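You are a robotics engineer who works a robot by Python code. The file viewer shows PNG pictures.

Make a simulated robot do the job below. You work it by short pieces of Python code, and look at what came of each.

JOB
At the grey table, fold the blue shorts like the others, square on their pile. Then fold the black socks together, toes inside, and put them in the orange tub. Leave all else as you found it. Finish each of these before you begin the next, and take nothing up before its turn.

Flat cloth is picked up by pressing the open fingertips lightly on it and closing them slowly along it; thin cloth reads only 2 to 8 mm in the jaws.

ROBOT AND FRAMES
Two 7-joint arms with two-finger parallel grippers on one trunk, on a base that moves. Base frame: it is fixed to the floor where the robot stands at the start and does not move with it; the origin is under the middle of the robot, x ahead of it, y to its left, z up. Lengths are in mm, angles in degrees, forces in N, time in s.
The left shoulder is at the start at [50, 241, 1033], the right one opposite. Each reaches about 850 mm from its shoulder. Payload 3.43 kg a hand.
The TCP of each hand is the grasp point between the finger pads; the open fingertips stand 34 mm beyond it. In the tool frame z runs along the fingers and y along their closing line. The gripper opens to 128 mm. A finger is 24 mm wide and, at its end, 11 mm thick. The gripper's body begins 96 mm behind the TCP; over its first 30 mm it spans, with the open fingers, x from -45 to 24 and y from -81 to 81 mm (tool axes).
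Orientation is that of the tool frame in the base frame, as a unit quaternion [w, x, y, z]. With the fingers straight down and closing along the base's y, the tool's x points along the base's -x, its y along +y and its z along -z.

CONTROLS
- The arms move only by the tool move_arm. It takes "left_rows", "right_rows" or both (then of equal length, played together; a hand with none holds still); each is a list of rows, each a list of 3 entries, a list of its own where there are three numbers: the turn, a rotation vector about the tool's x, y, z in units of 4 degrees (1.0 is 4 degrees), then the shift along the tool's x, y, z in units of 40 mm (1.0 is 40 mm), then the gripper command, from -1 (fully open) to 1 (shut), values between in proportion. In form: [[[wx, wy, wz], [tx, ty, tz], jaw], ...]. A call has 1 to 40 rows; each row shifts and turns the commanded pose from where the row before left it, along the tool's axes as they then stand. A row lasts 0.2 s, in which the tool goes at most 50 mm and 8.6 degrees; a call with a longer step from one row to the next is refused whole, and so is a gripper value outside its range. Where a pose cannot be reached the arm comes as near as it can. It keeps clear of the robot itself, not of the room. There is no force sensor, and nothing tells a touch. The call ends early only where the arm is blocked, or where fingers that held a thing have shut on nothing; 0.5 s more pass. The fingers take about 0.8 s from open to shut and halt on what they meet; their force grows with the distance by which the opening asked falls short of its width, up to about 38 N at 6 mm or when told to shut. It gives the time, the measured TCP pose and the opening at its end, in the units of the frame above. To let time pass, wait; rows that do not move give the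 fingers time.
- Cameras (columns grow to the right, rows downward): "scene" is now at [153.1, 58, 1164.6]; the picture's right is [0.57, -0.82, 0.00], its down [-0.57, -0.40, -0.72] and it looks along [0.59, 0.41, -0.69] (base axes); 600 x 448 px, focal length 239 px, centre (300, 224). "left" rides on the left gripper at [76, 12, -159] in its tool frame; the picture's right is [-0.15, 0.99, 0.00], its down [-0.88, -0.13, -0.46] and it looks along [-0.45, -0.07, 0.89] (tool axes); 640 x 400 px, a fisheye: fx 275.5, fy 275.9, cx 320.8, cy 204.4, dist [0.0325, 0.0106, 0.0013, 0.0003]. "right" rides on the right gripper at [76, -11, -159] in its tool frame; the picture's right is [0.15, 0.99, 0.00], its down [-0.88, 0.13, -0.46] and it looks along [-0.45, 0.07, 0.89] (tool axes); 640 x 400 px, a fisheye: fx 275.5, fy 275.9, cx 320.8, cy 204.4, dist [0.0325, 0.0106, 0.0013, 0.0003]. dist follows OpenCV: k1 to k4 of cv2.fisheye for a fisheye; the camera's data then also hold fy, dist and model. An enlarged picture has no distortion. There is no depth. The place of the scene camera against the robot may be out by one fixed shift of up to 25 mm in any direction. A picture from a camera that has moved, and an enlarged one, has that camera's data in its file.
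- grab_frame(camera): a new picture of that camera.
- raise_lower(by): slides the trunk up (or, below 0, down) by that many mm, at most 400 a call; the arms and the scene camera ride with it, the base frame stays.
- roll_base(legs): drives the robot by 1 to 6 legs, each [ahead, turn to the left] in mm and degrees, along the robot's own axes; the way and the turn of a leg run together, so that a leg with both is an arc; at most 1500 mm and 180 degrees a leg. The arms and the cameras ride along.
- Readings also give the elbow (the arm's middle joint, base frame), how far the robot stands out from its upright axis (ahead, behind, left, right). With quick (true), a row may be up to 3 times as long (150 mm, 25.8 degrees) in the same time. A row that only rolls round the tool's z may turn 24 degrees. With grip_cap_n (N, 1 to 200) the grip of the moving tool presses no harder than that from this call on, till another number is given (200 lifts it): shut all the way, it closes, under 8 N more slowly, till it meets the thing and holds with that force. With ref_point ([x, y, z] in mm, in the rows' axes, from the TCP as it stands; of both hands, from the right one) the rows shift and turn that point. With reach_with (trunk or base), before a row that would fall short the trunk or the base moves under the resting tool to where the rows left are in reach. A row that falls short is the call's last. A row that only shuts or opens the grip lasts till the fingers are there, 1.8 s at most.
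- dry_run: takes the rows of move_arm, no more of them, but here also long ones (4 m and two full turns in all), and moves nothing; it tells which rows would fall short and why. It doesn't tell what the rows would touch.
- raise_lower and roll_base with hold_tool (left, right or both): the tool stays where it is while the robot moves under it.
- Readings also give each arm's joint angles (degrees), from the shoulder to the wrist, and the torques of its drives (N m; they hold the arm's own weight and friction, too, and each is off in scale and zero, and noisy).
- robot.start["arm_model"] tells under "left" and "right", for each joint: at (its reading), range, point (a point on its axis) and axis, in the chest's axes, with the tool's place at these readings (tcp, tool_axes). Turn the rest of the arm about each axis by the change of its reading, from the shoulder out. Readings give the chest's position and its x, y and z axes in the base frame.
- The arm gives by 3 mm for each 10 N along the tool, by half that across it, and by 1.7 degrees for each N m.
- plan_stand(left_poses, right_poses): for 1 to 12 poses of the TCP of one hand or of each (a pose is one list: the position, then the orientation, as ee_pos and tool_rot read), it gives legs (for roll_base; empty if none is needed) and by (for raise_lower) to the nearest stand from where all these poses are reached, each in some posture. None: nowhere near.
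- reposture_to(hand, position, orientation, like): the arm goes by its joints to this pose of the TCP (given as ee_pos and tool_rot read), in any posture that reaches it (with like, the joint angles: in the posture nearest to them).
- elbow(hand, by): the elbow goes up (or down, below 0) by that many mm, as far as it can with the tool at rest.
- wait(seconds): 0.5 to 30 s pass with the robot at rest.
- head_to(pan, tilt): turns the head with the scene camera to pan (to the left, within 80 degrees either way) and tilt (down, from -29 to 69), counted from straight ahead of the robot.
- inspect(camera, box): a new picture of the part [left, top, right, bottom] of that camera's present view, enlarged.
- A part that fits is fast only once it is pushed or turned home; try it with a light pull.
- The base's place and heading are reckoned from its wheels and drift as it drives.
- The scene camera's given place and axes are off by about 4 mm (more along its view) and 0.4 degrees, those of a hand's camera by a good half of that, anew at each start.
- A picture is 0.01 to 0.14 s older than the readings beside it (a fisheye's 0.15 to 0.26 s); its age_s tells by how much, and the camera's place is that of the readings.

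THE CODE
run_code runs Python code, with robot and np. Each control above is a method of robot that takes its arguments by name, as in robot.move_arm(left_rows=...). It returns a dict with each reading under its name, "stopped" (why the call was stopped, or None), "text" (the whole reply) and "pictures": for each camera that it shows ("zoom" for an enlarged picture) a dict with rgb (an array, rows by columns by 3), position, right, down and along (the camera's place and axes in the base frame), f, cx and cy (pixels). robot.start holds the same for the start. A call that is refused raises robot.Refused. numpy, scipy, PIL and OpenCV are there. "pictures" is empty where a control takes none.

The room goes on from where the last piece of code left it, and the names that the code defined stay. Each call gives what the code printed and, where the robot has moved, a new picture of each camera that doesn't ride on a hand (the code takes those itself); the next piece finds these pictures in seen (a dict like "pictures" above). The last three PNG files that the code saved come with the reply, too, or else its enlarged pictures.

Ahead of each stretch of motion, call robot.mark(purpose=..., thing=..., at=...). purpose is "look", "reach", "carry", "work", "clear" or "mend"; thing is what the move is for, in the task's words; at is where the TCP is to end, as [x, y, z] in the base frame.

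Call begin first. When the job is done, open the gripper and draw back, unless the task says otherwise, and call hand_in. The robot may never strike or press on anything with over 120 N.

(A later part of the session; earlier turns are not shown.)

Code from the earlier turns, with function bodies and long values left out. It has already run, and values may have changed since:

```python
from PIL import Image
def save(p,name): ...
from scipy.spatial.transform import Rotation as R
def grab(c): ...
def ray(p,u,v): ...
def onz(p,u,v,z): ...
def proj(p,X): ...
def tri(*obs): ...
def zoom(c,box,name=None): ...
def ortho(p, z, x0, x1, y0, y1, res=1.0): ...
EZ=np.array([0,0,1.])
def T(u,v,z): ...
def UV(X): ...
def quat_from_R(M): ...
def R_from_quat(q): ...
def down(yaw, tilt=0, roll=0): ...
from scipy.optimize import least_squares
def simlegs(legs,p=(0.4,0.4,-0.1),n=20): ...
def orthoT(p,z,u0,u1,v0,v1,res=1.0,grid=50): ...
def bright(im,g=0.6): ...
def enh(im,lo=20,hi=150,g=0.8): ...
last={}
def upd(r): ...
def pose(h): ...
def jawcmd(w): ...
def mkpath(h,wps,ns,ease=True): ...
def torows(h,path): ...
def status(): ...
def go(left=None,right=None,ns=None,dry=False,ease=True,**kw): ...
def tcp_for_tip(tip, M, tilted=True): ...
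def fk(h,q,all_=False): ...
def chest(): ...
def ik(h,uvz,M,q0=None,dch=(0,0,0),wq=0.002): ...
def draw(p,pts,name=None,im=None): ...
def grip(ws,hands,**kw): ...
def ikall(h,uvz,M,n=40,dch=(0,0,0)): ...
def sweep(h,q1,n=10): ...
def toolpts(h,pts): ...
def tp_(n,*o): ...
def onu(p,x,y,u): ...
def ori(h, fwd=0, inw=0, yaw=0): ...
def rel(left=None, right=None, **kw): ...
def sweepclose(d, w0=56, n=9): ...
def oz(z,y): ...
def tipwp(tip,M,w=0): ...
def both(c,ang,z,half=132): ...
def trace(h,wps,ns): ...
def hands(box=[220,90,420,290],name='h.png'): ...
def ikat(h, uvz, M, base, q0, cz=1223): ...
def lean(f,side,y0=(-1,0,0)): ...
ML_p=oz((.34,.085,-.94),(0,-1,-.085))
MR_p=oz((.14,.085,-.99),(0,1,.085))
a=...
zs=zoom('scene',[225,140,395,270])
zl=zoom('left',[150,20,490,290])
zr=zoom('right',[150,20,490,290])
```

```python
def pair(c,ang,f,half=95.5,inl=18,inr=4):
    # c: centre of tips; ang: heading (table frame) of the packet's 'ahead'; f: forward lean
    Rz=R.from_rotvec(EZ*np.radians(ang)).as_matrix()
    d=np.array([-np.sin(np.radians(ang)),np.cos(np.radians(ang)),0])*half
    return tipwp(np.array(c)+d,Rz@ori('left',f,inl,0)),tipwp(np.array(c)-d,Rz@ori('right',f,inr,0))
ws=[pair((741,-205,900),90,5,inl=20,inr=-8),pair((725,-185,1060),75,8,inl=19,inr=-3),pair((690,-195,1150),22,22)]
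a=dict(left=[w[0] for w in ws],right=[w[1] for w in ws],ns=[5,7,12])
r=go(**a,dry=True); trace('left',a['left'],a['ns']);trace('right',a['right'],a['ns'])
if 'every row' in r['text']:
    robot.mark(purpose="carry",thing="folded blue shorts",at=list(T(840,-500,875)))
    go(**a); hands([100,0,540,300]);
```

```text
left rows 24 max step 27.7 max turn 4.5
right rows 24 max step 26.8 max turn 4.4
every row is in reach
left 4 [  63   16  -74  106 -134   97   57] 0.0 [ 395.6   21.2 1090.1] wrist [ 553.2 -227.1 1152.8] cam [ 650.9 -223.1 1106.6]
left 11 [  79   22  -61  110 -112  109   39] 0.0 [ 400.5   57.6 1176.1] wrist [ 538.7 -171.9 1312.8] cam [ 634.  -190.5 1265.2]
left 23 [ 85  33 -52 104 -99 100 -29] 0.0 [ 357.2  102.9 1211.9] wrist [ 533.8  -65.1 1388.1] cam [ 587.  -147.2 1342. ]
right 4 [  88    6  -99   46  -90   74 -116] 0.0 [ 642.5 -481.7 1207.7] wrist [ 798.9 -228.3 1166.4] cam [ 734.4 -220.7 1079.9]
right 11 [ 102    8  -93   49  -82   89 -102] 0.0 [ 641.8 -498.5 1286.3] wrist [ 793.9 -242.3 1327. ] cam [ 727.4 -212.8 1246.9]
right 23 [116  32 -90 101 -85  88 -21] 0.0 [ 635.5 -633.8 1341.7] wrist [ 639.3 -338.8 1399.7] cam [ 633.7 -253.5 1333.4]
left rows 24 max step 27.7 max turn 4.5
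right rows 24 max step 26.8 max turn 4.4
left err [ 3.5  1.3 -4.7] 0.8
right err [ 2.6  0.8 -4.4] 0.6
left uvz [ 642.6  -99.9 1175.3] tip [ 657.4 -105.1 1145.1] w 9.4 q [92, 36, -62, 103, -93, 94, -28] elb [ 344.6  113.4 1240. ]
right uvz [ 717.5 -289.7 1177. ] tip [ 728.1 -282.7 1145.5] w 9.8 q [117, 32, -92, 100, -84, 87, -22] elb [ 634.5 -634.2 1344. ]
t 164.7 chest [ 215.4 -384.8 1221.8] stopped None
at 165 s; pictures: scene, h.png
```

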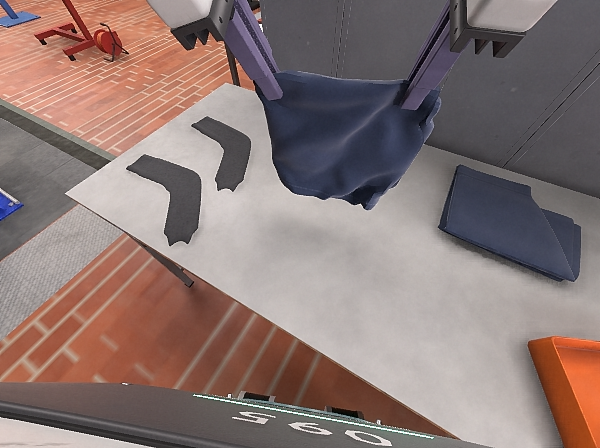

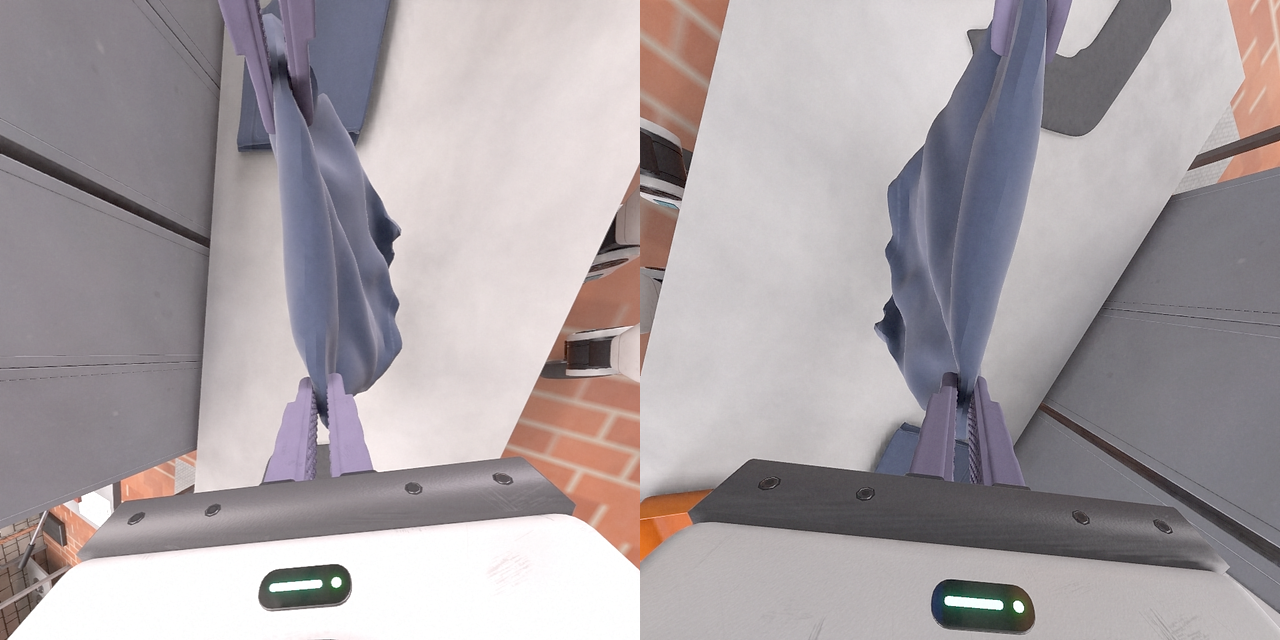

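```python
z=zoom('scene',[235,50,465,230]); Image.fromarray(enh(z['rgb'],5,170)).save('z1.png')
a_=zoom('left',[270,50,420,220]); b_=zoom('right',[230,50,380,220])
Image.fromarray(np.hstack([enh(a_['rgb'],10,200),enh(b_['rgb'],10,200)])).save('h.png')
p0=last['robot x, y, heading']
def planlegs(tgt_uv,hd,mk,x0):
    tg=T(*tgt_uv,0)
    f=lambda q: simlegs(mk(q),p0)[-1,:2]-tg[:2]
    s=least_squares(f,x0); legs=mk(s.x); path=simlegs(legs,p0); m=0;mn=1e9
    for x,y,h in path:
        for c in [(145,110),(145,-110),(120,175),(120,-175)]:
            P=np.array([x,y,0])+R.from_euler('z',h,degrees=True).apply([*c,0]); m=max(m,UV(P)[0])
        mn=min(mn,UV([x,y,0])[0])
    print(np.round(legs,0).tolist(),'cost',round(s.cost,2),'max u',round(m),'min axis u',round(mn),'end',path[-1]); return legs
hd=23.7
for t in (10,25,40):
    planlegs((230,-597),hd,lambda q:[[q[0],t],[q[1],hd-p0[2]-t]],[-200,200])
for t in (-40,-55):
    planlegs((230,-597),hd,lambda q:[[q[0],0],[0,t-22],[q[1],hd-p0[2]-t+22]],[-200,200])
```

```text
[[-1103.0, 10.0], [1052.0, -32.0]] cost 0.0 max u 376 min axis u -766 end [ 446.6 -458.1   23.7]
[[-1071.0, 25.0], [1000.0, -47.0]] cost 0.0 max u 376 min axis u -659 end [ 446.6 -458.1   23.7]
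[[-1025.0, 40.0], [935.0, -62.0]] cost 0.0 max u 376 min axis u -530 end [ 446.6 -458.1   23.7]
[[-291.0, 0.0], [0.0, -62.0], [310.0, 40.0]] cost 0.0 max u 377 min axis u -56 end [ 446.6 -458.1   23.7]
[[-239.0, 0.0], [0.0, -77.0], [278.0, 55.0]] cost 0.0 max u 379 min axis u -8 end [ 446.6 -458.1   23.7]
at 167 s; pictures: z1.png, h.png
```

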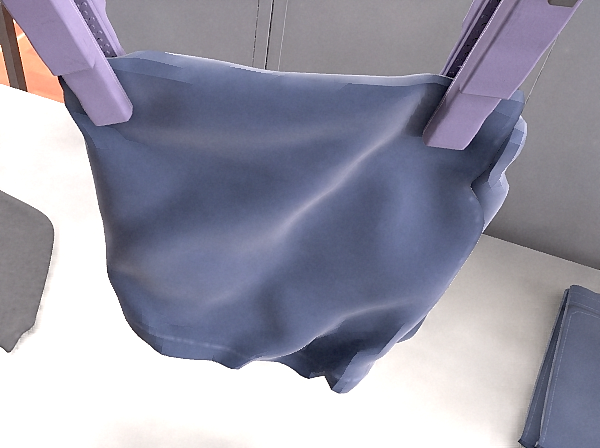

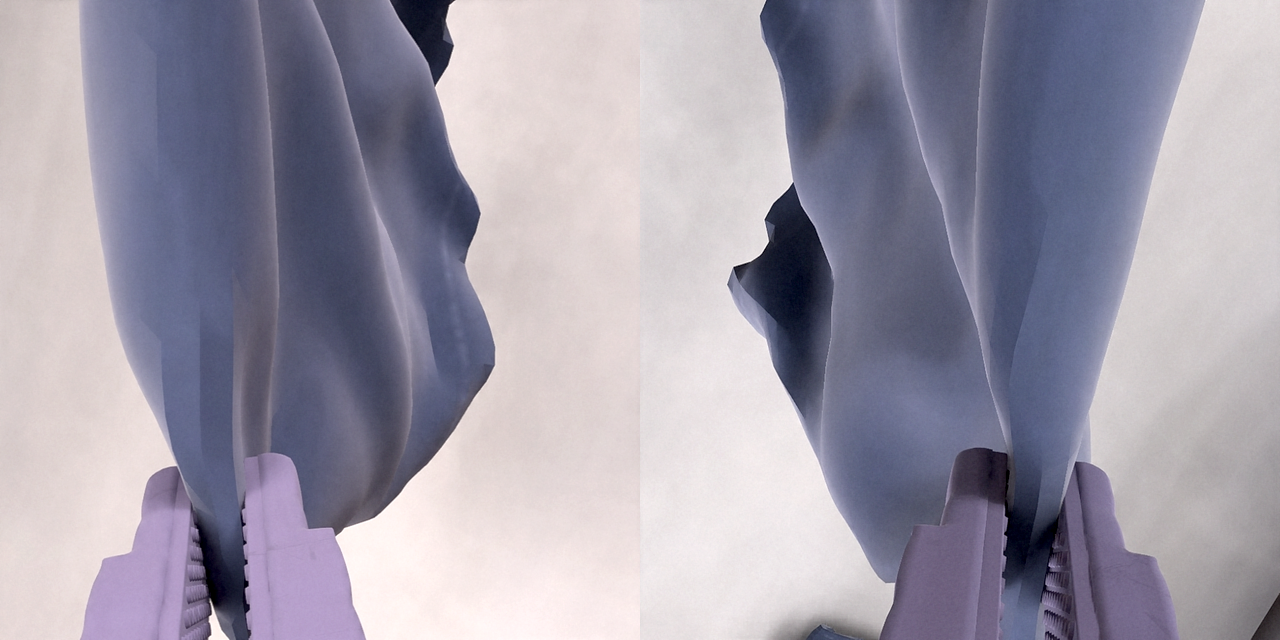

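```python
for hd in (-6,-10,-14):
    ql=last['left_joint angles']; qr=last['right_joint angles']; print(hd)
    for c,f in [((850,-570,1150),40),((1030,-597,1110),68),((1020,-597,1060),66),((930,-597,940),52),((845,-597,850),38)]:
        wl,wr=pair(c,0,f,inl=22,inr=0)
        ql,el,_=ikat('left',wl[0],wl[1],(232,-383,hd),ql); qr,er,_=ikat('right',wr[0],wr[1],(232,-383,hd),qr); print(ql,el,qr,er)
```

```text
-6
[  92   18  -71   90 -120   78  -22] 0.0 [ 112   45  -97   95 -102   69  -43] 0.0
[  83    7  -81   58 -152   40  -24] 0.0 [  91   35  -94   68 -140   33  -31] 0.0
[  79    8  -82   60 -156   39  -21] 0.0 [  86   35  -94   70 -145   32  -27] 0.0
[  70   12  -84   74 -154   48  -14] 0.0 [  82   43  -99   84 -142   40  -26] 0.0
[  64   14  -86   80 -148   53  -12] 0.0 [  79   46 -103   91 -134   44  -28] 0.0
-10
[  91   24  -70   95 -120   80  -20] 0.0 [ 111   39  -96   90 -101   68  -45] 0.0
[  82   14  -80   65 -155   44  -22] 0.0 [  91   27  -94   62 -137   31  -35] 0.0
[  78   15  -80   66 -158   43  -19] 0.0 [  86   28  -94   63 -142   30  -31] 0.0
[  69   18  -82   79 -156   51  -12] 0.0 [  82   36  -98   79 -140   38  -29] 0.0
[  62   20  -84   85 -150   55   -9] 0.0 [  79   40 -103   86 -132   44  -32] 0.0
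-14
[  90   29  -69   99 -120   82  -18] 0.0 [ 110   33  -96   86 -100   66  -47] 0.0
[  81   21  -79   72 -156   47  -20] 0.0 [  91   19  -95   54 -132   28  -39] 0.0
[  77   21  -80   73 -160   46  -16] 0.0 [  87   20  -95   56 -137   27  -35] 0.0
[  68   24  -82   84 -157   53  -10] 0.0 [  82   29 -100   74 -137   36  -32] 0.0
[  62   25  -84   90 -151   56   -6] 0.0 [  80   33 -104   82 -129   42  -34] 0.0
at 167 s; pictures: none, as the robot has not moved
```

```python
r=upd(robot.roll_base(legs=[[15,-30]])); status(); print(last['robot x, y, heading'])
upd(robot.head_to(pan=-12,tilt=46))
s7=grab('scene'); zl,zr=hands([60,0,580,300])
Image.fromarray(np.hstack([bright(orthoT(p,828,760,1150,-820,-420,0.9)) for p in (s7,zl,zr)])).save('o.png')
```

```text
left uvz [ 742.4 -351.5 1175.6] tip [ 752.5 -363.3 1145.4] w 9.1 q [92, 36, -62, 103, -93, 94, -28] elb [ 592.8  -18.  1240. ]
right uvz [ 711.7 -553.3 1177.1] tip [ 724.4 -552.6 1145.6] w 9.4 q [117, 32, -92, 100, -84, 87, -22] elb [ 466.9 -809.4 1344. ]
t 169.8 chest [ 230.  -383.1 1221.8] stopped None
[364.1, -262.3, 15.4]
at 171 s; pictures: scene, h.png, o.png
```

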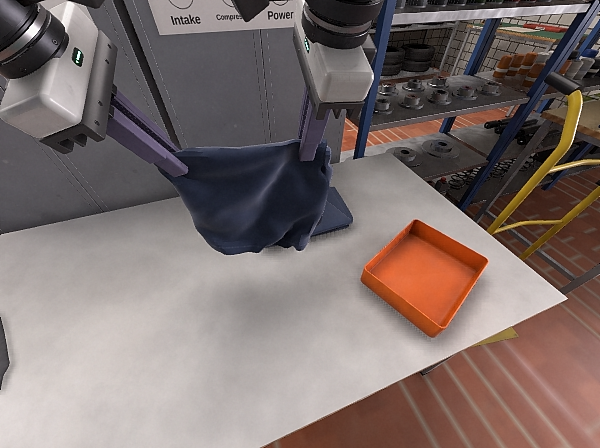

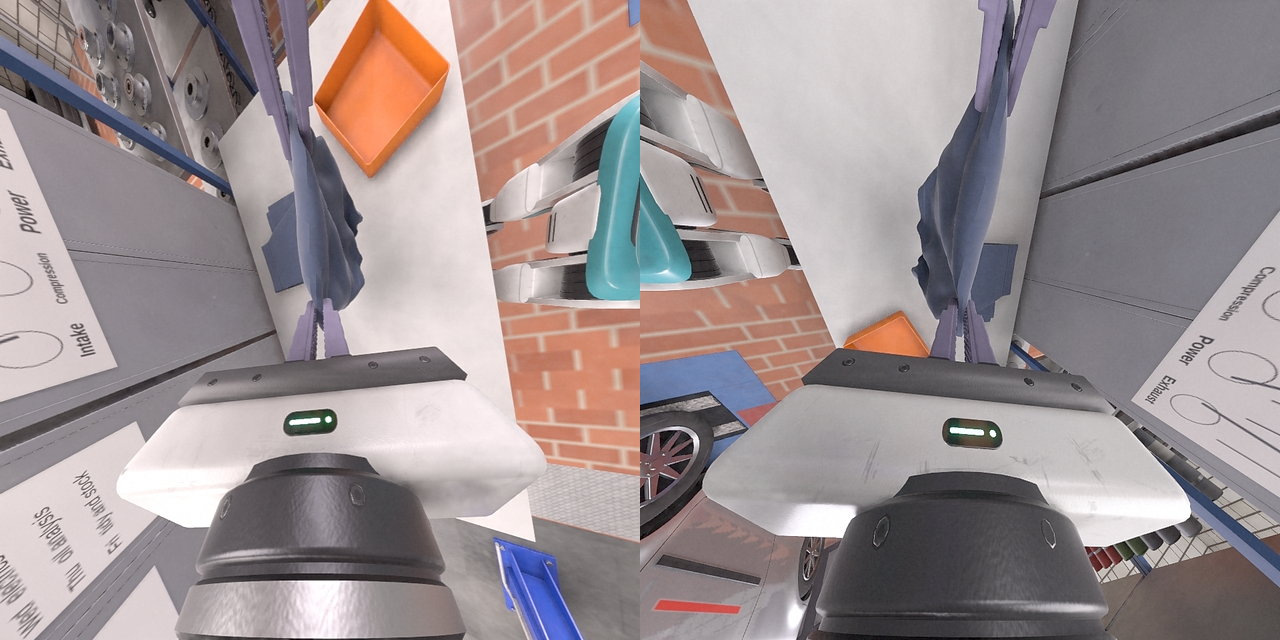

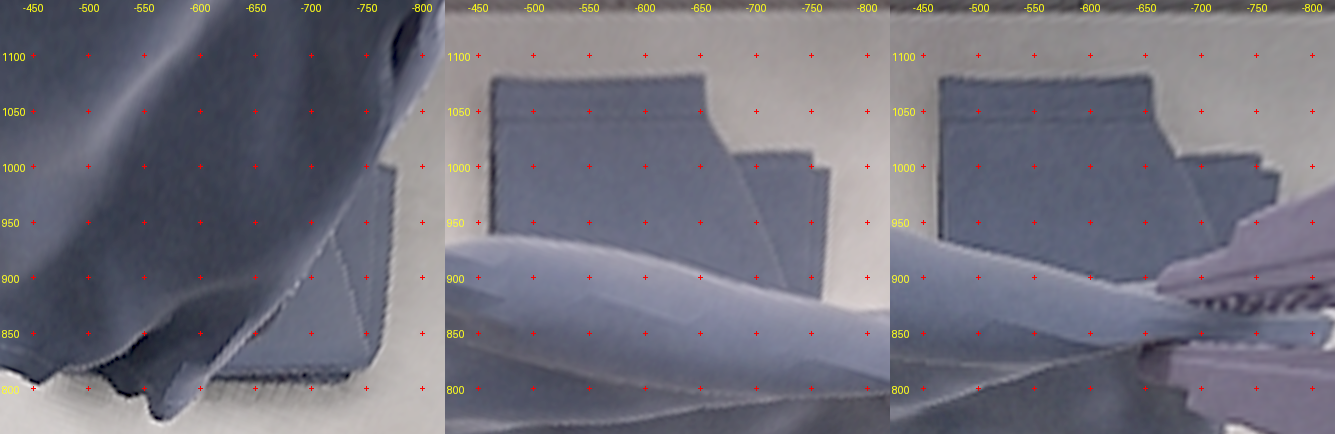

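```python
ws=[pair((890,-560,1130),-3,45,inl=21,inr=2),pair((1048,-597,1075),0,68,inl=22,inr=0)]
a=dict(left=[w[0] for w in ws],right=[w[1] for w in ws],ns=[8,10])
r=go(**a,dry=True)
if 'every row' in r['text']:
    go(**a); upd(robot.wait(seconds=1.0)); zl,zr=hands([100,20,540,300])
    z=zoom('scene',[180,90,400,270]); Image.fromarray(enh(z['rgb'],5,190)).save('z1.png')
```

```text
left rows 18 max step 27.7 max turn 3.0
right rows 18 max step 30.4 max turn 3.0
every row is in reach
left rows 18 max step 27.7 max turn 3.0
right rows 18 max step 30.4 max turn 3.0
left err [-0.8 -0.8 -0.9] 0.4
right err [-0.4  0.6 -0.1] 0.2
left uvz [1017.9 -489.6 1085.9] tip [1047.1 -502.5 1074. ] w 9.1 q [78, 7, -77, 53, -156, 36, -27] elb [ 617.3 -174.3 1163. ]
right uvz [1016.1 -691.9 1087.6] tip [1047.6 -692.  1074.9] w 9.4 q [88, 26, -96, 57, -140, 27, -32] elb [ 513.9 -786.  1209. ]
t 175.3 chest [ 230.1 -383.  1221.4] stopped None
at 177 s; pictures: scene, h.png, z1.png
```

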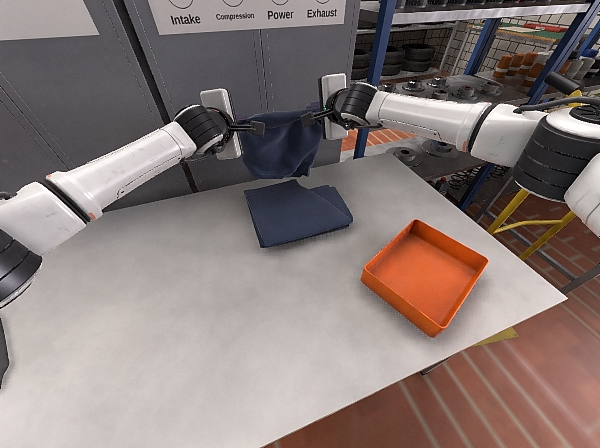

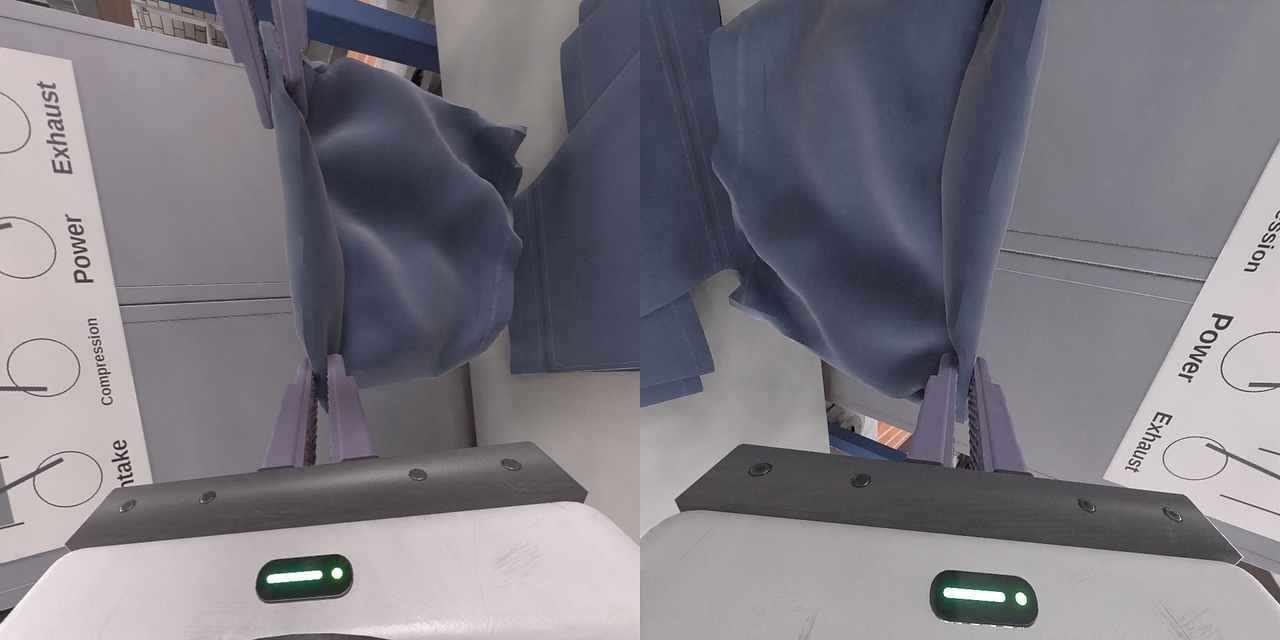

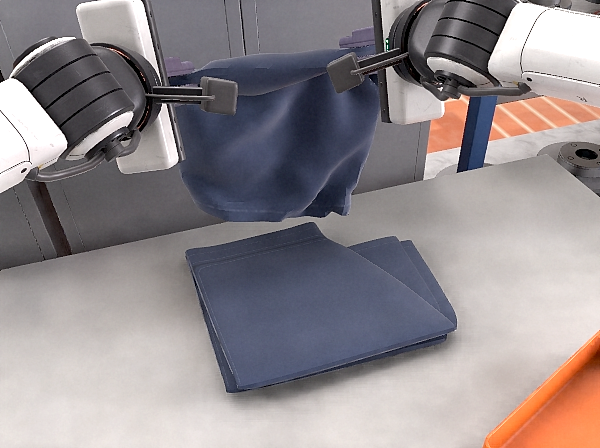

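```python
tp_('hem left',(z,224,220),(zl,512,318),(zr,72,32))
tp_('hem right',(z,348,214),(zl,526,128),(zr,90,302))
tp_('hem mid',(z,282,221),(zl,522,245),(zr,72,160))
a_=zoom('left',[310,150,480,260]); b_=zoom('scene',[235,150,335,200])
Image.fromarray(enh(a_['rgb'],5,150)).save('h.png');Image.fromarray(enh(b_['rgb'],5,150)).save('z1.png')
```

```text
hem left [1019.6 -521.9  907.3] [3.1, 0.5, 2.7]
hem right [1011.2 -678.1  882.8] [6.9, 5.3, 3.3]
hem mid [1010.6 -585.3  897.2] [6.8, 6.0, 1.9]
at 177 s; pictures: h.png, z1.png
```

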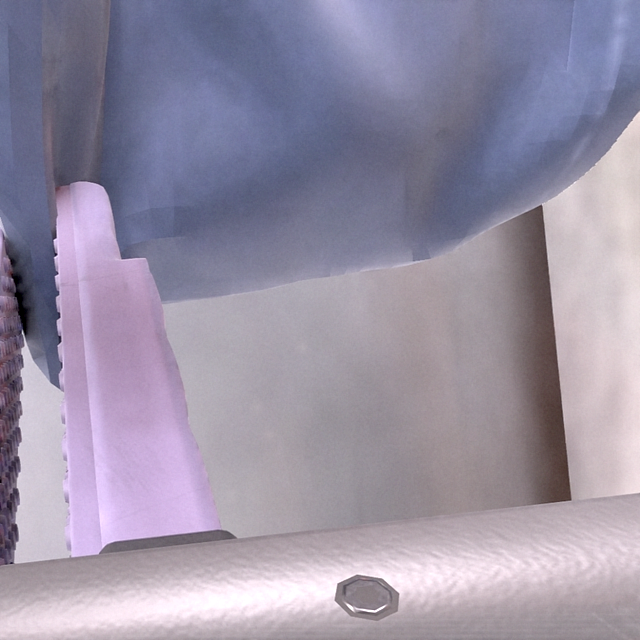

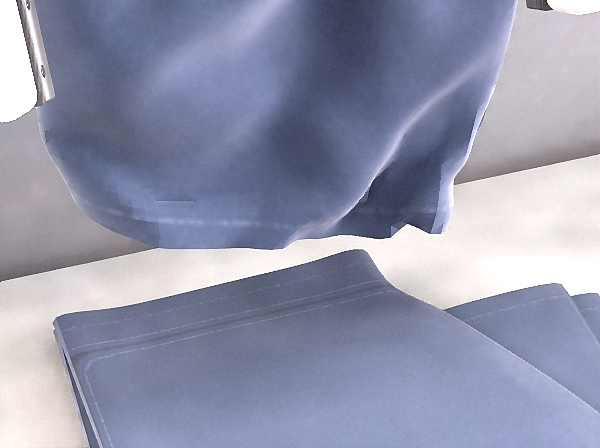

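```python
for u,f in [(1085,80),(1080,80),(1075,78)]:
    w=pair((u,-597,1075),0,f,inl=24,inr=4)
    a=dict(left=[w[0]],right=[w[1]],ns=[5])
    r=go(**a,dry=True)
    if 'every row' in r['text']: break
if 'every row' in r['text']:
    go(**a)
    upd(robot.raise_lower(by=-60)); status()
    zl,zr=hands([100,20,540,300])
    z=zoom('scene',[200,110,380,270]); Image.fromarray(enh(z['rgb'],5,190)).save('z1.png')
```

```text
left rows 5 max step 10.9 max turn 2.4
right rows 5 max step 10.7 max turn 2.5
left hand would fall short: row 3, 4, 5 (row 3: joint 5 at its end (1 is at the shoulder); short by 5.0 mm and 1.0 degrees; another posture of the arm reaches the last pose; with reach_with the robot looks for a place from which the rows are in reach)
left rows 5 max step 9.4 max turn 2.4
right rows 5 max step 9.3 max turn 2.5
left hand would fall short: row 3, 4 (row 3: joint 5 at its end (1 is at the shoulder); short by 6.0 mm and 2.0 degrees; another posture of the arm reaches the last pose; with reach_with the robot looks for a place from which the rows are in reach)
left rows 5 max step 8.0 max turn 2.0
right rows 5 max step 7.8 max turn 2.2
left hand would fall short: row 4 (row 4: joint 5 at its end (1 is at the shoulder); short by 6.0 mm and 2.0 degrees; another posture of the arm reaches the last pose; with reach_with the robot looks for a place from which the rows are in reach)
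at 177 s; pictures: scene
```

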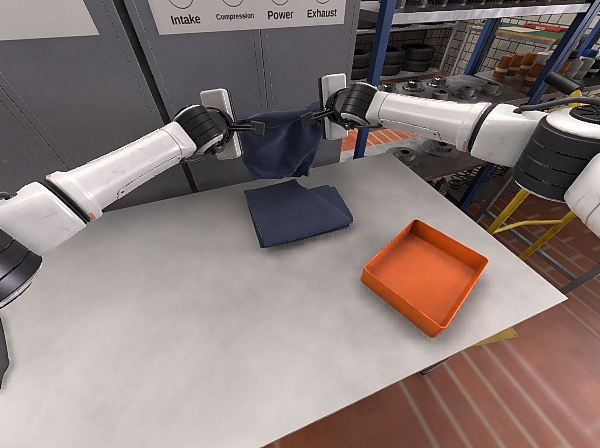

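```python
for u,f in [(1085,69),(1080,69),(1075,68)]:
    w=pair((u,-597,1072),0,f,inl=22,inr=3)
    a=dict(left=[w[0]],right=[w[1]],ns=[5])
    r=go(**a,dry=True)
    if 'every row' in r['text']: break
if 'every row' in r['text']:
    go(**a)
    upd(robot.raise_lower(by=-55)); status()
    zl,zr=hands([100,20,540,300])
    z=zoom('scene',[200,110,380,270]); Image.fromarray(enh(z['rgb'],5,190)).save('z1.png')
```

```text
left rows 5 max step 11.1 max turn 0.2
right rows 5 max step 11.1 max turn 0.7
every row is in reach
left rows 5 max step 11.1 max turn 0.2
right rows 5 max step 11.1 max turn 0.7
left err [-0.7  0.3  0.9] 0.1
right err [-0.   0.3 -0.6] 0.4
left uvz [1054.9 -488.5 1084.2] tip [1084.3 -501.2 1073. ] w 9.1 q [80, -1, -78, 33, -149, 25, -35] elb [ 612.1 -216.7 1176. ]
right uvz [1053.3 -694.  1083.6] tip [1085.  -692.  1071.5] w 9.4 q [88, 16, -102, 34, -105, 14, -63] elb [ 537.  -737.2 1210. ]
t 178.4 chest [ 230.1 -383.1 1224.9] stopped None
left uvz [1055.1 -488.8 1029.4] tip [1084.5 -501.5 1018.2] w 9.1 q [81, -1, -79, 33, -148, 25, -35] elb [ 613.  -217.2 1121.1]
right uvz [1053.6 -694.5 1030. ] tip [1085.3 -692.5 1017.9] w 9.4 q [88, 16, -103, 34, -104, 14, -64] elb [ 537.  -737.2 1155. ]
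t 179.7 chest [ 229.9 -383.  1166.7] stopped None
at 180 s; pictures: scene, h.png, z1.png
```

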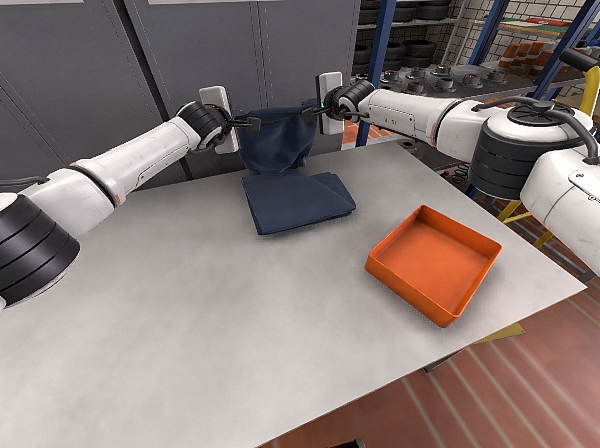

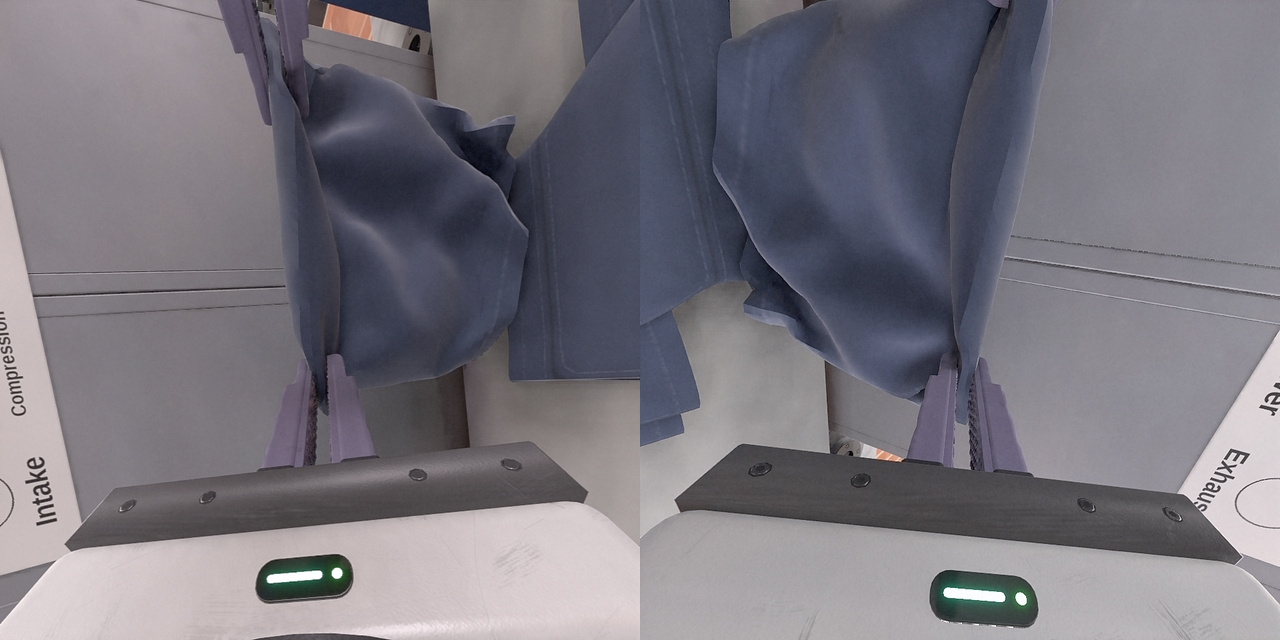

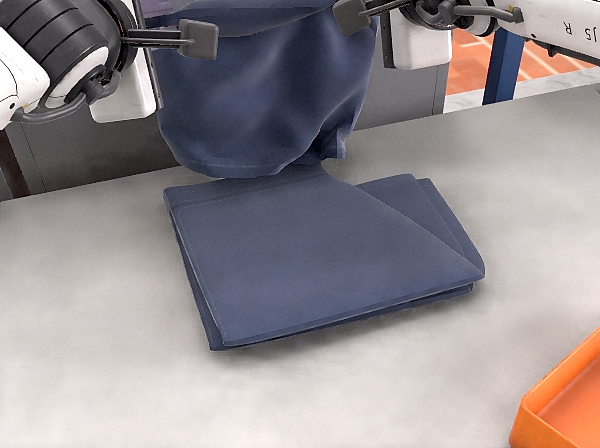

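```python
ws=[pair((1060,-597,1005),0,66,inl=22,inr=3),pair((985,-597,988),0,58,inl=22,inr=1),pair((930,-597,945),0,50,inl=22,inr=0),pair((882,-597,872),0,42,inl=22,inr=0)]
a=dict(left=[w[0] for w in ws],right=[w[1] for w in ws],ns=[4,5,5,7])
r=go(**a,dry=True)
if 'every row' in r['text']:
    go(**a)
    zl,zr=hands([100,20,540,300])
    z=zoom('scene',[200,130,400,280]); Image.fromarray(enh(z['rgb'],5,190)).save('z1.png')
```

```text
left rows 21 max step 16.8 max turn 1.6
right rows 21 max step 16.7 max turn 1.6
every row is in reach
left rows 21 max step 16.8 max turn 1.6
right rows 21 max step 16.7 max turn 1.6
left err [ 1.  -0.3 -0.4] 0.3
right err [-0.3  0.9 -0.5] 0.5
left uvz [ 861.9 -489.1  895. ] tip [ 883.1 -501.7  871.5] w 8.8 q [68, 16, -79, 82, -145, 58, -17] elb [ 602.2 -123.2 1059. ]
right uvz [ 858.9 -691.6  896.8] tip [ 881.6 -691.8  871.5] w 9.4 q [92, 41, -110, 87, -125, 43, -30] elb [ 464.8 -849.8 1167. ]
t 185.0 chest [ 230.  -383.1 1167.3] stopped None
at 185 s; pictures: scene, h.png, z1.png
```

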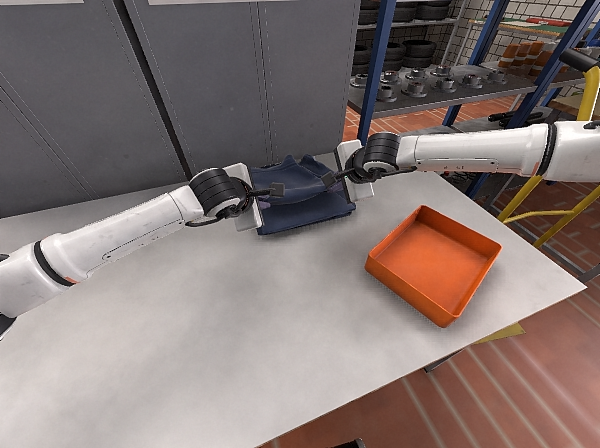

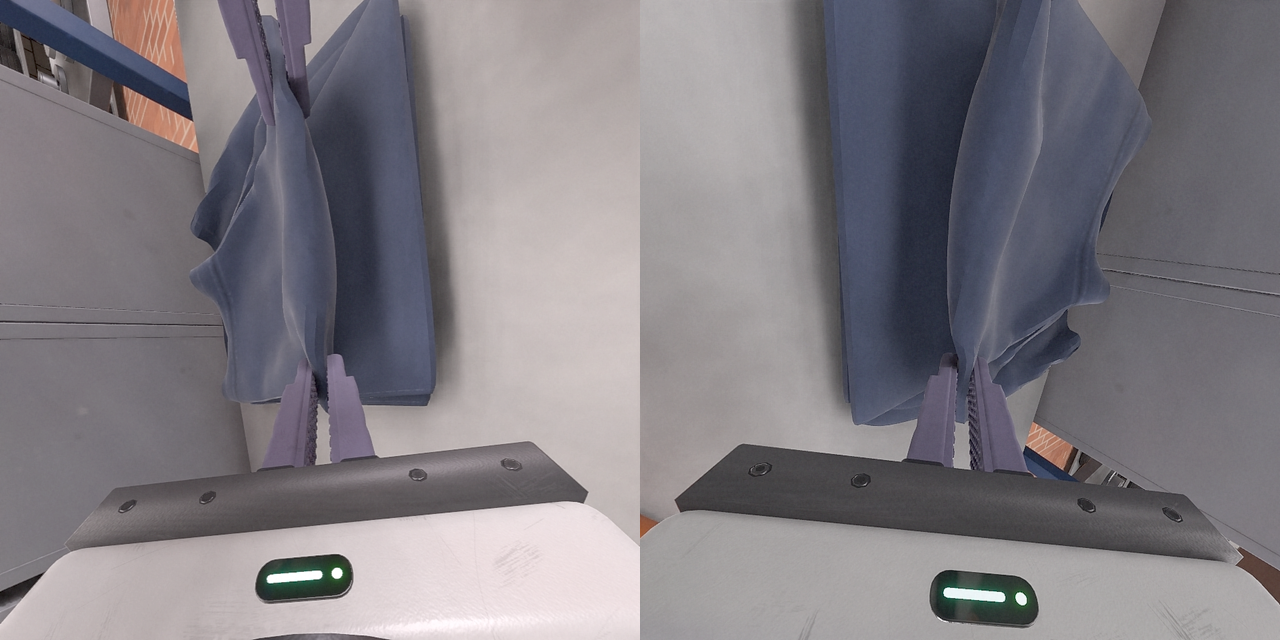

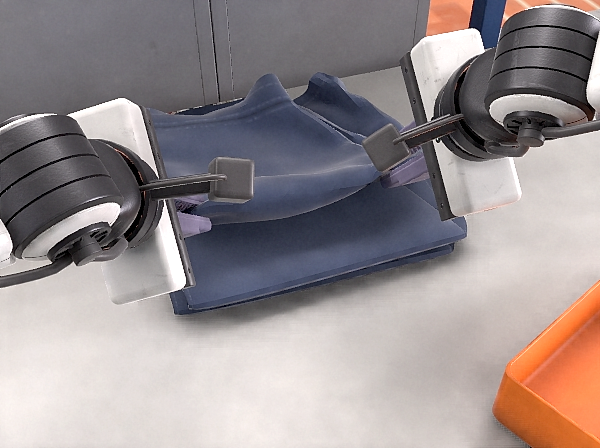

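```python
tp_('waist bump',(z,270,75),(zl,192,272),(zr,468,295))
tp_('hem bump',(z,318,73),(zl,192,222),(zr,440,342))
tp_('waist left',(zl,224,397),(zr,511,118))
b_=zoom('scene',[245,140,345,215]); Image.fromarray(enh(b_['rgb'],5,170)).save('z1.png')
a_=zoom('left',[170,80,340,270]); c_=zoom('right',[320,20,500,250])
Image.fromarray(np.hstack([enh(a_['rgb'],5,170),enh(c_['rgb'],5,170)])).save('h.png')
```

```text
waist bump [1061.2 -632.2  888.8] [3.9, 4.0, 2.4]
hem bump [1060.7 -688.4  879.1] [4.8, 3.8, 3.3]
waist left [1080.2 -481.2  863.2] [0.3, 0.3]
at 185 s; pictures: z1.png, h.png
```

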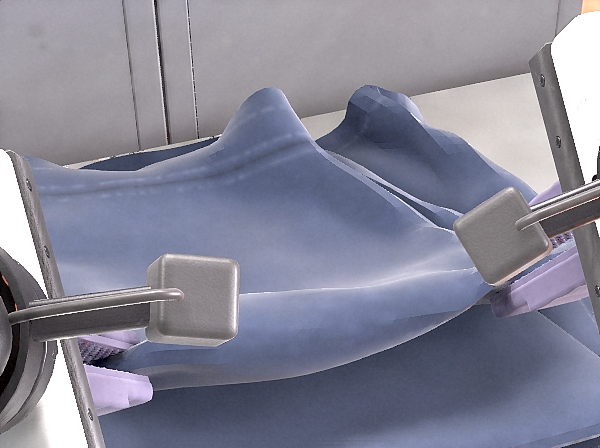

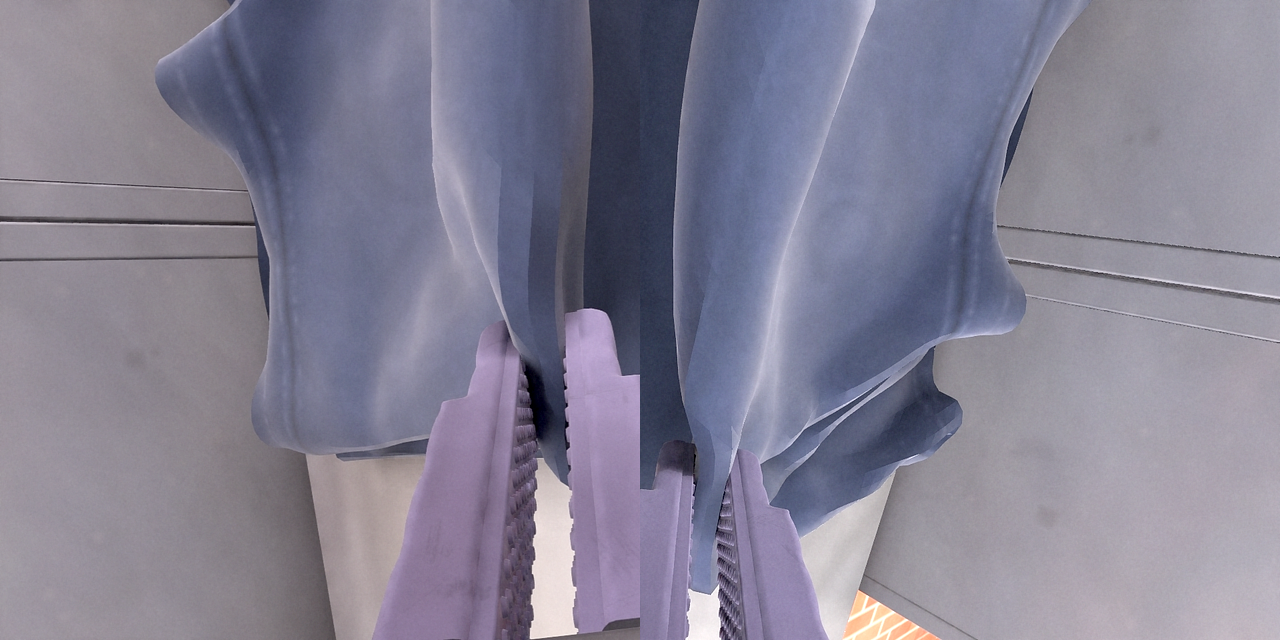

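```python
w=pair((866,-594,850),0,45,inl=22,inr=0)
a=dict(left=[w[0]],right=[w[1]],ns=[5])
r=go(**a,dry=True)
if 'every row' in r['text']:
    go(**a)
    robot.mark(purpose="clear",thing="folded blue shorts",at=list(T(760,-470,960)))
    def wj(w,j): return (w[0],w[1],j)
    ws=[pair((861,-594,853),0,45,inl=22,inr=0),pair((815,-594,880),0,45,half=102,inl=22,inr=0),pair((790,-594,960),0,42,half=115,inl=20,inr=4)]
    a=dict(left=[wj(x[0],j) for x,j in zip(ws,(34,36,40))],right=[wj(x[1],j) for x,j in zip(ws,(34,36,40))],ns=[4,5,5])
    r=go(**a,dry=True)
    if 'every row' in r['text']:
        go(**a)
        zl,zr=hands([100,20,540,300])
        z=zoom('scene',[200,130,400,280]); Image.fromarray(enh(z['rgb'],5,190)).save('z1.png')
```

```text
left rows 5 max step 8.7 max turn 0.6
right rows 5 max step 8.4 max turn 0.6
every row is in reach
left rows 5 max step 8.7 max turn 0.6
right rows 5 max step 8.4 max turn 0.6
left err [-0.2  0.5 -0.1] 0.5
right err [ 0.6 -0.5  0.3] 0.1
left uvz [ 843.6 -485.3  872.2] tip [ 865.8 -498.2  850. ] w 8.8 q [64, 18, -81, 87, -154, 57, -12] elb [ 593.  -111.6 1039. ]
right uvz [ 842.5 -690.   874.3] tip [ 866.5 -690.   850.2] w 9.4 q [87, 44, -109, 92, -138, 42, -22] elb [ 452.5 -860.9 1149. ]
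t 186.2 chest [ 230.  -383.1 1167.3] stopped None
left rows 14 max step 23.1 max turn 0.7
right rows 14 max step 23.1 max turn 1.0
every row is in reach
left rows 14 max step 23.1 max turn 0.7
right rows 14 max step 23.1 max turn 1.0
left err [-0.3 -0.9  0.7] 0.5
right err [-0.8 -0.7  0.4] 0.3
left uvz [ 768.4 -468.3  984.4] tip [ 789.8 -479.7  960.6] w 40.2 q [73, 22, -74, 109, -143, 81, -9] elb [ 606.4  -95.6 1083. ]
right uvz [ 766.5 -712.   985.6] tip [ 789.2 -709.5  960.5] w 40.9 q [103, 61, -107, 112, -117, 50, -38] elb [ 372.1 -911.3 1197. ]
t 189.6 chest [ 229.9 -383.  1166.1] stopped None
at 190 s; pictures: scene, h.png, z1.png
```

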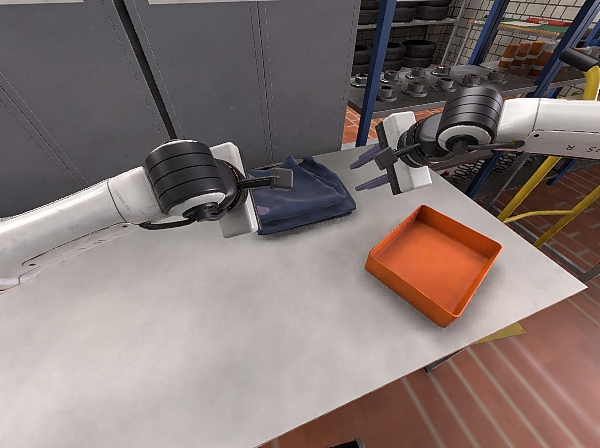

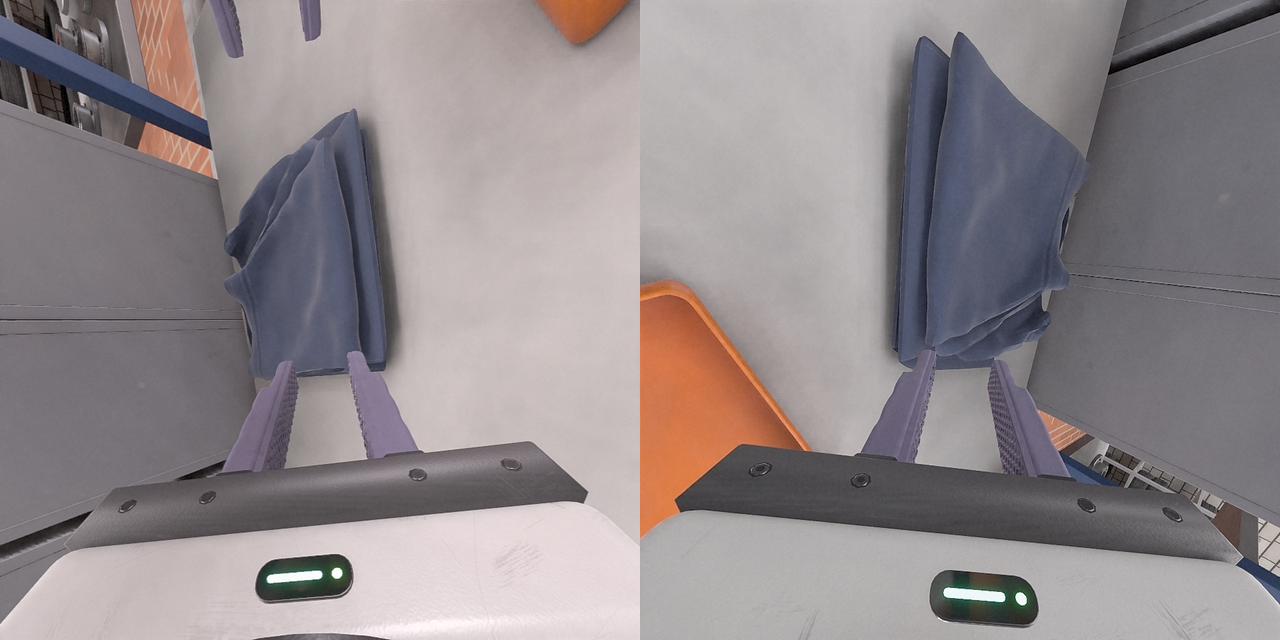

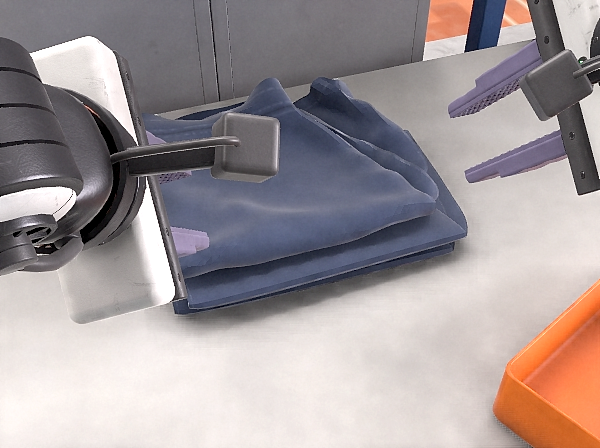

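```python
a_=zoom('left',[205,55,385,235]); c_=zoom('right',[265,15,435,235])
Image.fromarray(np.hstack([enh(a_['rgb'],5,170),enh(c_['rgb'],5,170)])).save('h.png')
b_=zoom('scene',[255,145,365,235]); Image.fromarray(enh(b_['rgb'],5,170)).save('z1.png')
tp_('fold left',(zl,361,362),(zr,320,33))
tp_('fold right',(zl,326,138),(zr,289,352),(z,437,195))
tp_('pile NR',(zl,354,110),(zr,264,365),(z,466,232))
tp_('waist left',(zl,251,372),(zr,447,162))
tp_('waist bump',(z,270,79),(zl,225,285),(zr,428,283))
tp_('hem bump',(z,322,78),(zl,224,245),(zr,409,322))
Image.fromarray(np.hstack([bright(orthoT(p,846,760,1150,-820,-420,0.9)) for p in (z,zl,zr)])).save('o.png')
```

```text
fold left [ 825.7 -476.5  865.3] [1.5, 1.5]
fold right [ 851.4 -733.1  845.4] [6.1, 5.1, 9.2]
pile NR [ 831.1 -759.1  813.9] [3.7, 0.5, 4.0]
waist left [1051.  -482.2  870.4] [0.8, 0.8]
waist bump [1056.2 -628.7  887.7] [4.5, 4.5, 1.3]
hem bump [1053.8 -689.2  877.3] [4.2, 3.0, 1.3]
at 190 s; pictures: h.png, z1.png, o.png
```

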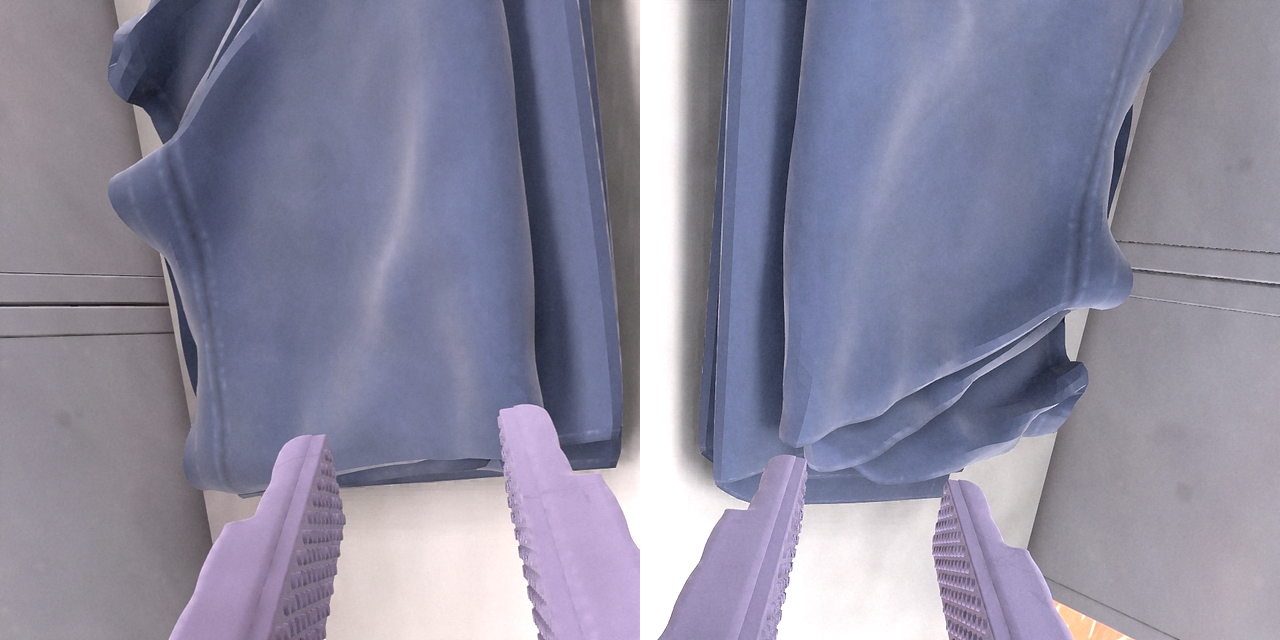

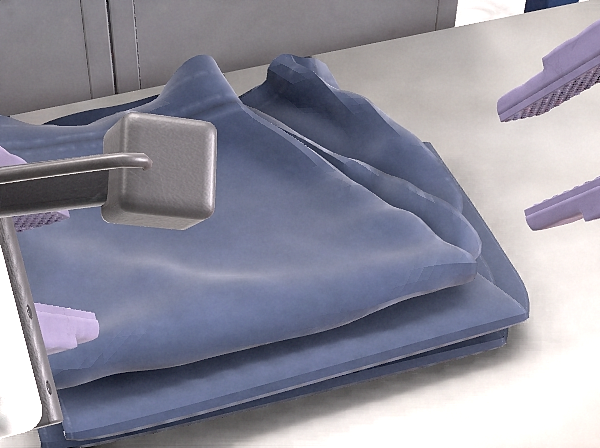

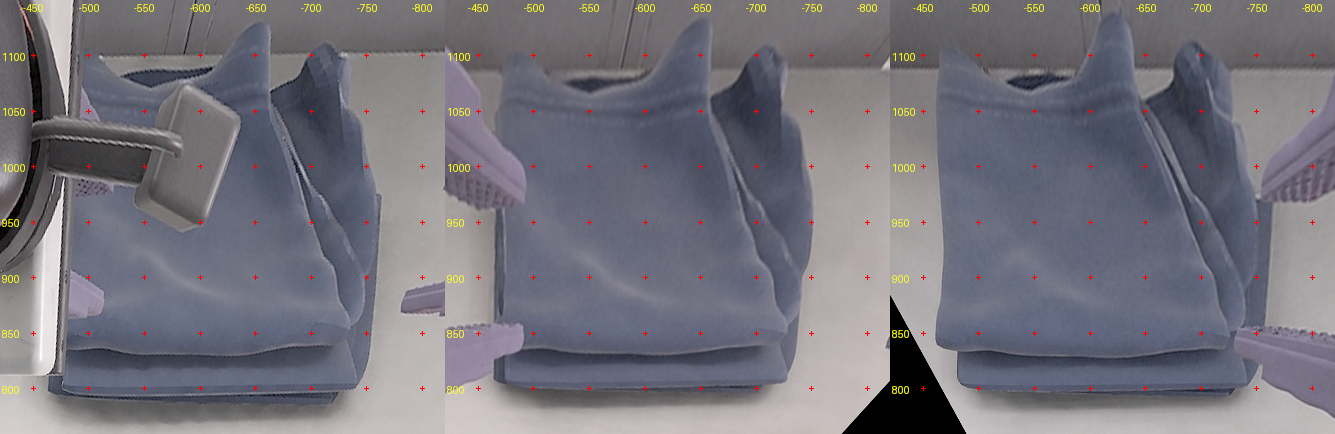

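```python
Ms=oz((.9,0,-.44),(0,-1,0)); print(UV(Ms[:,0]))
a=dict(right=[tipwp((920,-680,965),oz((.8,.03,-.6),(.35,-.75,.45)),48),tipwp((1058,-654,925),Ms,48),tipwp((1058,-655,862),Ms,48),tipwp((1058,-678,861),Ms,48),tipwp((1045,-684,915),Ms,48),tipwp((900,-720,980),oz((.75,0,-.66),(0,-1,0)),48)],
       left=[tipwp((720,-370,990),ori('left',28,16,0),50),tipwp((650,-250,1000),ori('left',14,10,0),56),tipwp((620,-190,1000),ori('left',8,8,0),56)]+[tipwp((610,-170,1000),ori('left',5,8,0),56)]*3,ns=[6,8,5,4,3,6])
r=go(**a,dry=True); trace('right',a['right'],a['ns'])
```

```text
[0.4 0.  0.9]
left rows 32 max step 28.7 max turn 2.4
right rows 32 max step 37.1 max turn 8.9
every row is in reach
right 5 [  88   43  -94   89 -133   45   19] 0.0 [ 457.  -856.8 1156.4] wrist [ 704.1 -688.1 1126.9] cam [ 800.9 -639.8 1130. ]
right 13 [  74   15  -80   43 -146   26   48] 0.0 [ 528.5 -732.1 1087.5] wrist [ 815.4 -654.  1043.6] cam [ 918. -654. 1078.]
right 18 [  69   10  -80   30 -150   17   49] 0.0 [ 529.3 -701.1 1060.6] wrist [ 815.4 -655.   980.6] cam [ 918. -655. 1015.]
right 22 [  70   11  -82   29 -142   14   43] 0.0 [ 528.4 -708.6 1063.5] wrist [ 815.4 -678.   979.6] cam [ 918. -678. 1014.]
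right 25 [  73   21  -80   48 -147   25   47] 0.0 [ 515.1 -758.8 1080.5] wrist [ 802.4 -684.  1033.6] cam [ 905. -684. 1068.]
right 31 [  82   47  -79   90 -126   55   43] 0.0 [ 438.4 -871.2 1137.2] wrist [ 697.3 -720.  1158.4] cam [ 805.3 -720.  1164.6]
at 190 s; pictures: scene
```

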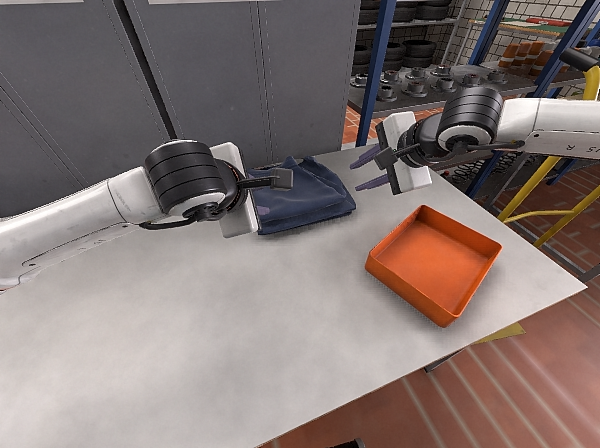

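```python
robot.mark(purpose="work",thing="folded blue shorts",at=list(T(1028,-678,876)))
a=dict(right=[tipwp((920,-680,965),oz((.8,.03,-.6),(.35,-.75,.45)),48),tipwp((1058,-654,925),Ms,48)],
       left=[tipwp((710,-350,990),ori('left',26,16,0),50),tipwp((610,-170,1000),ori('left',5,8,0),56)],ns=[7,9])
go(**a)
zr=zoom('right',[180,20,460,290]); Image.fromarray(enh(zr['rgb'],5,190)).save('h.png')
z=zoom('scene',[225,135,375,245]); Image.fromarray(enh(z['rgb'],5,190)).save('z1.png')
```

```text
left rows 16 max step 29.0 max turn 2.5
right rows 16 max step 24.7 max turn 7.6
left err [-0.9 -0.5 -0.9] 0.4
right err [-0.4  0.  -0.8] 0.4
left uvz [ 606.2 -165.8 1032.6] tip [ 609.2 -170.7  999.1] w 56.0 q [72, 70, -48, 131, -79, 103, -22] elb [ 468.   117.1 1143. ]
right uvz [1027.  -654.   939.1] tip [1057.5 -653.8  924. ] w 48.6 q [75, 16, -83, 43, -144, 25, 48] elb [ 529.1 -732.7 1092. ]
t 193.2 chest [ 229.9 -383.  1166.7] stopped None
at 193 s; pictures: scene, h.png, z1.png
```

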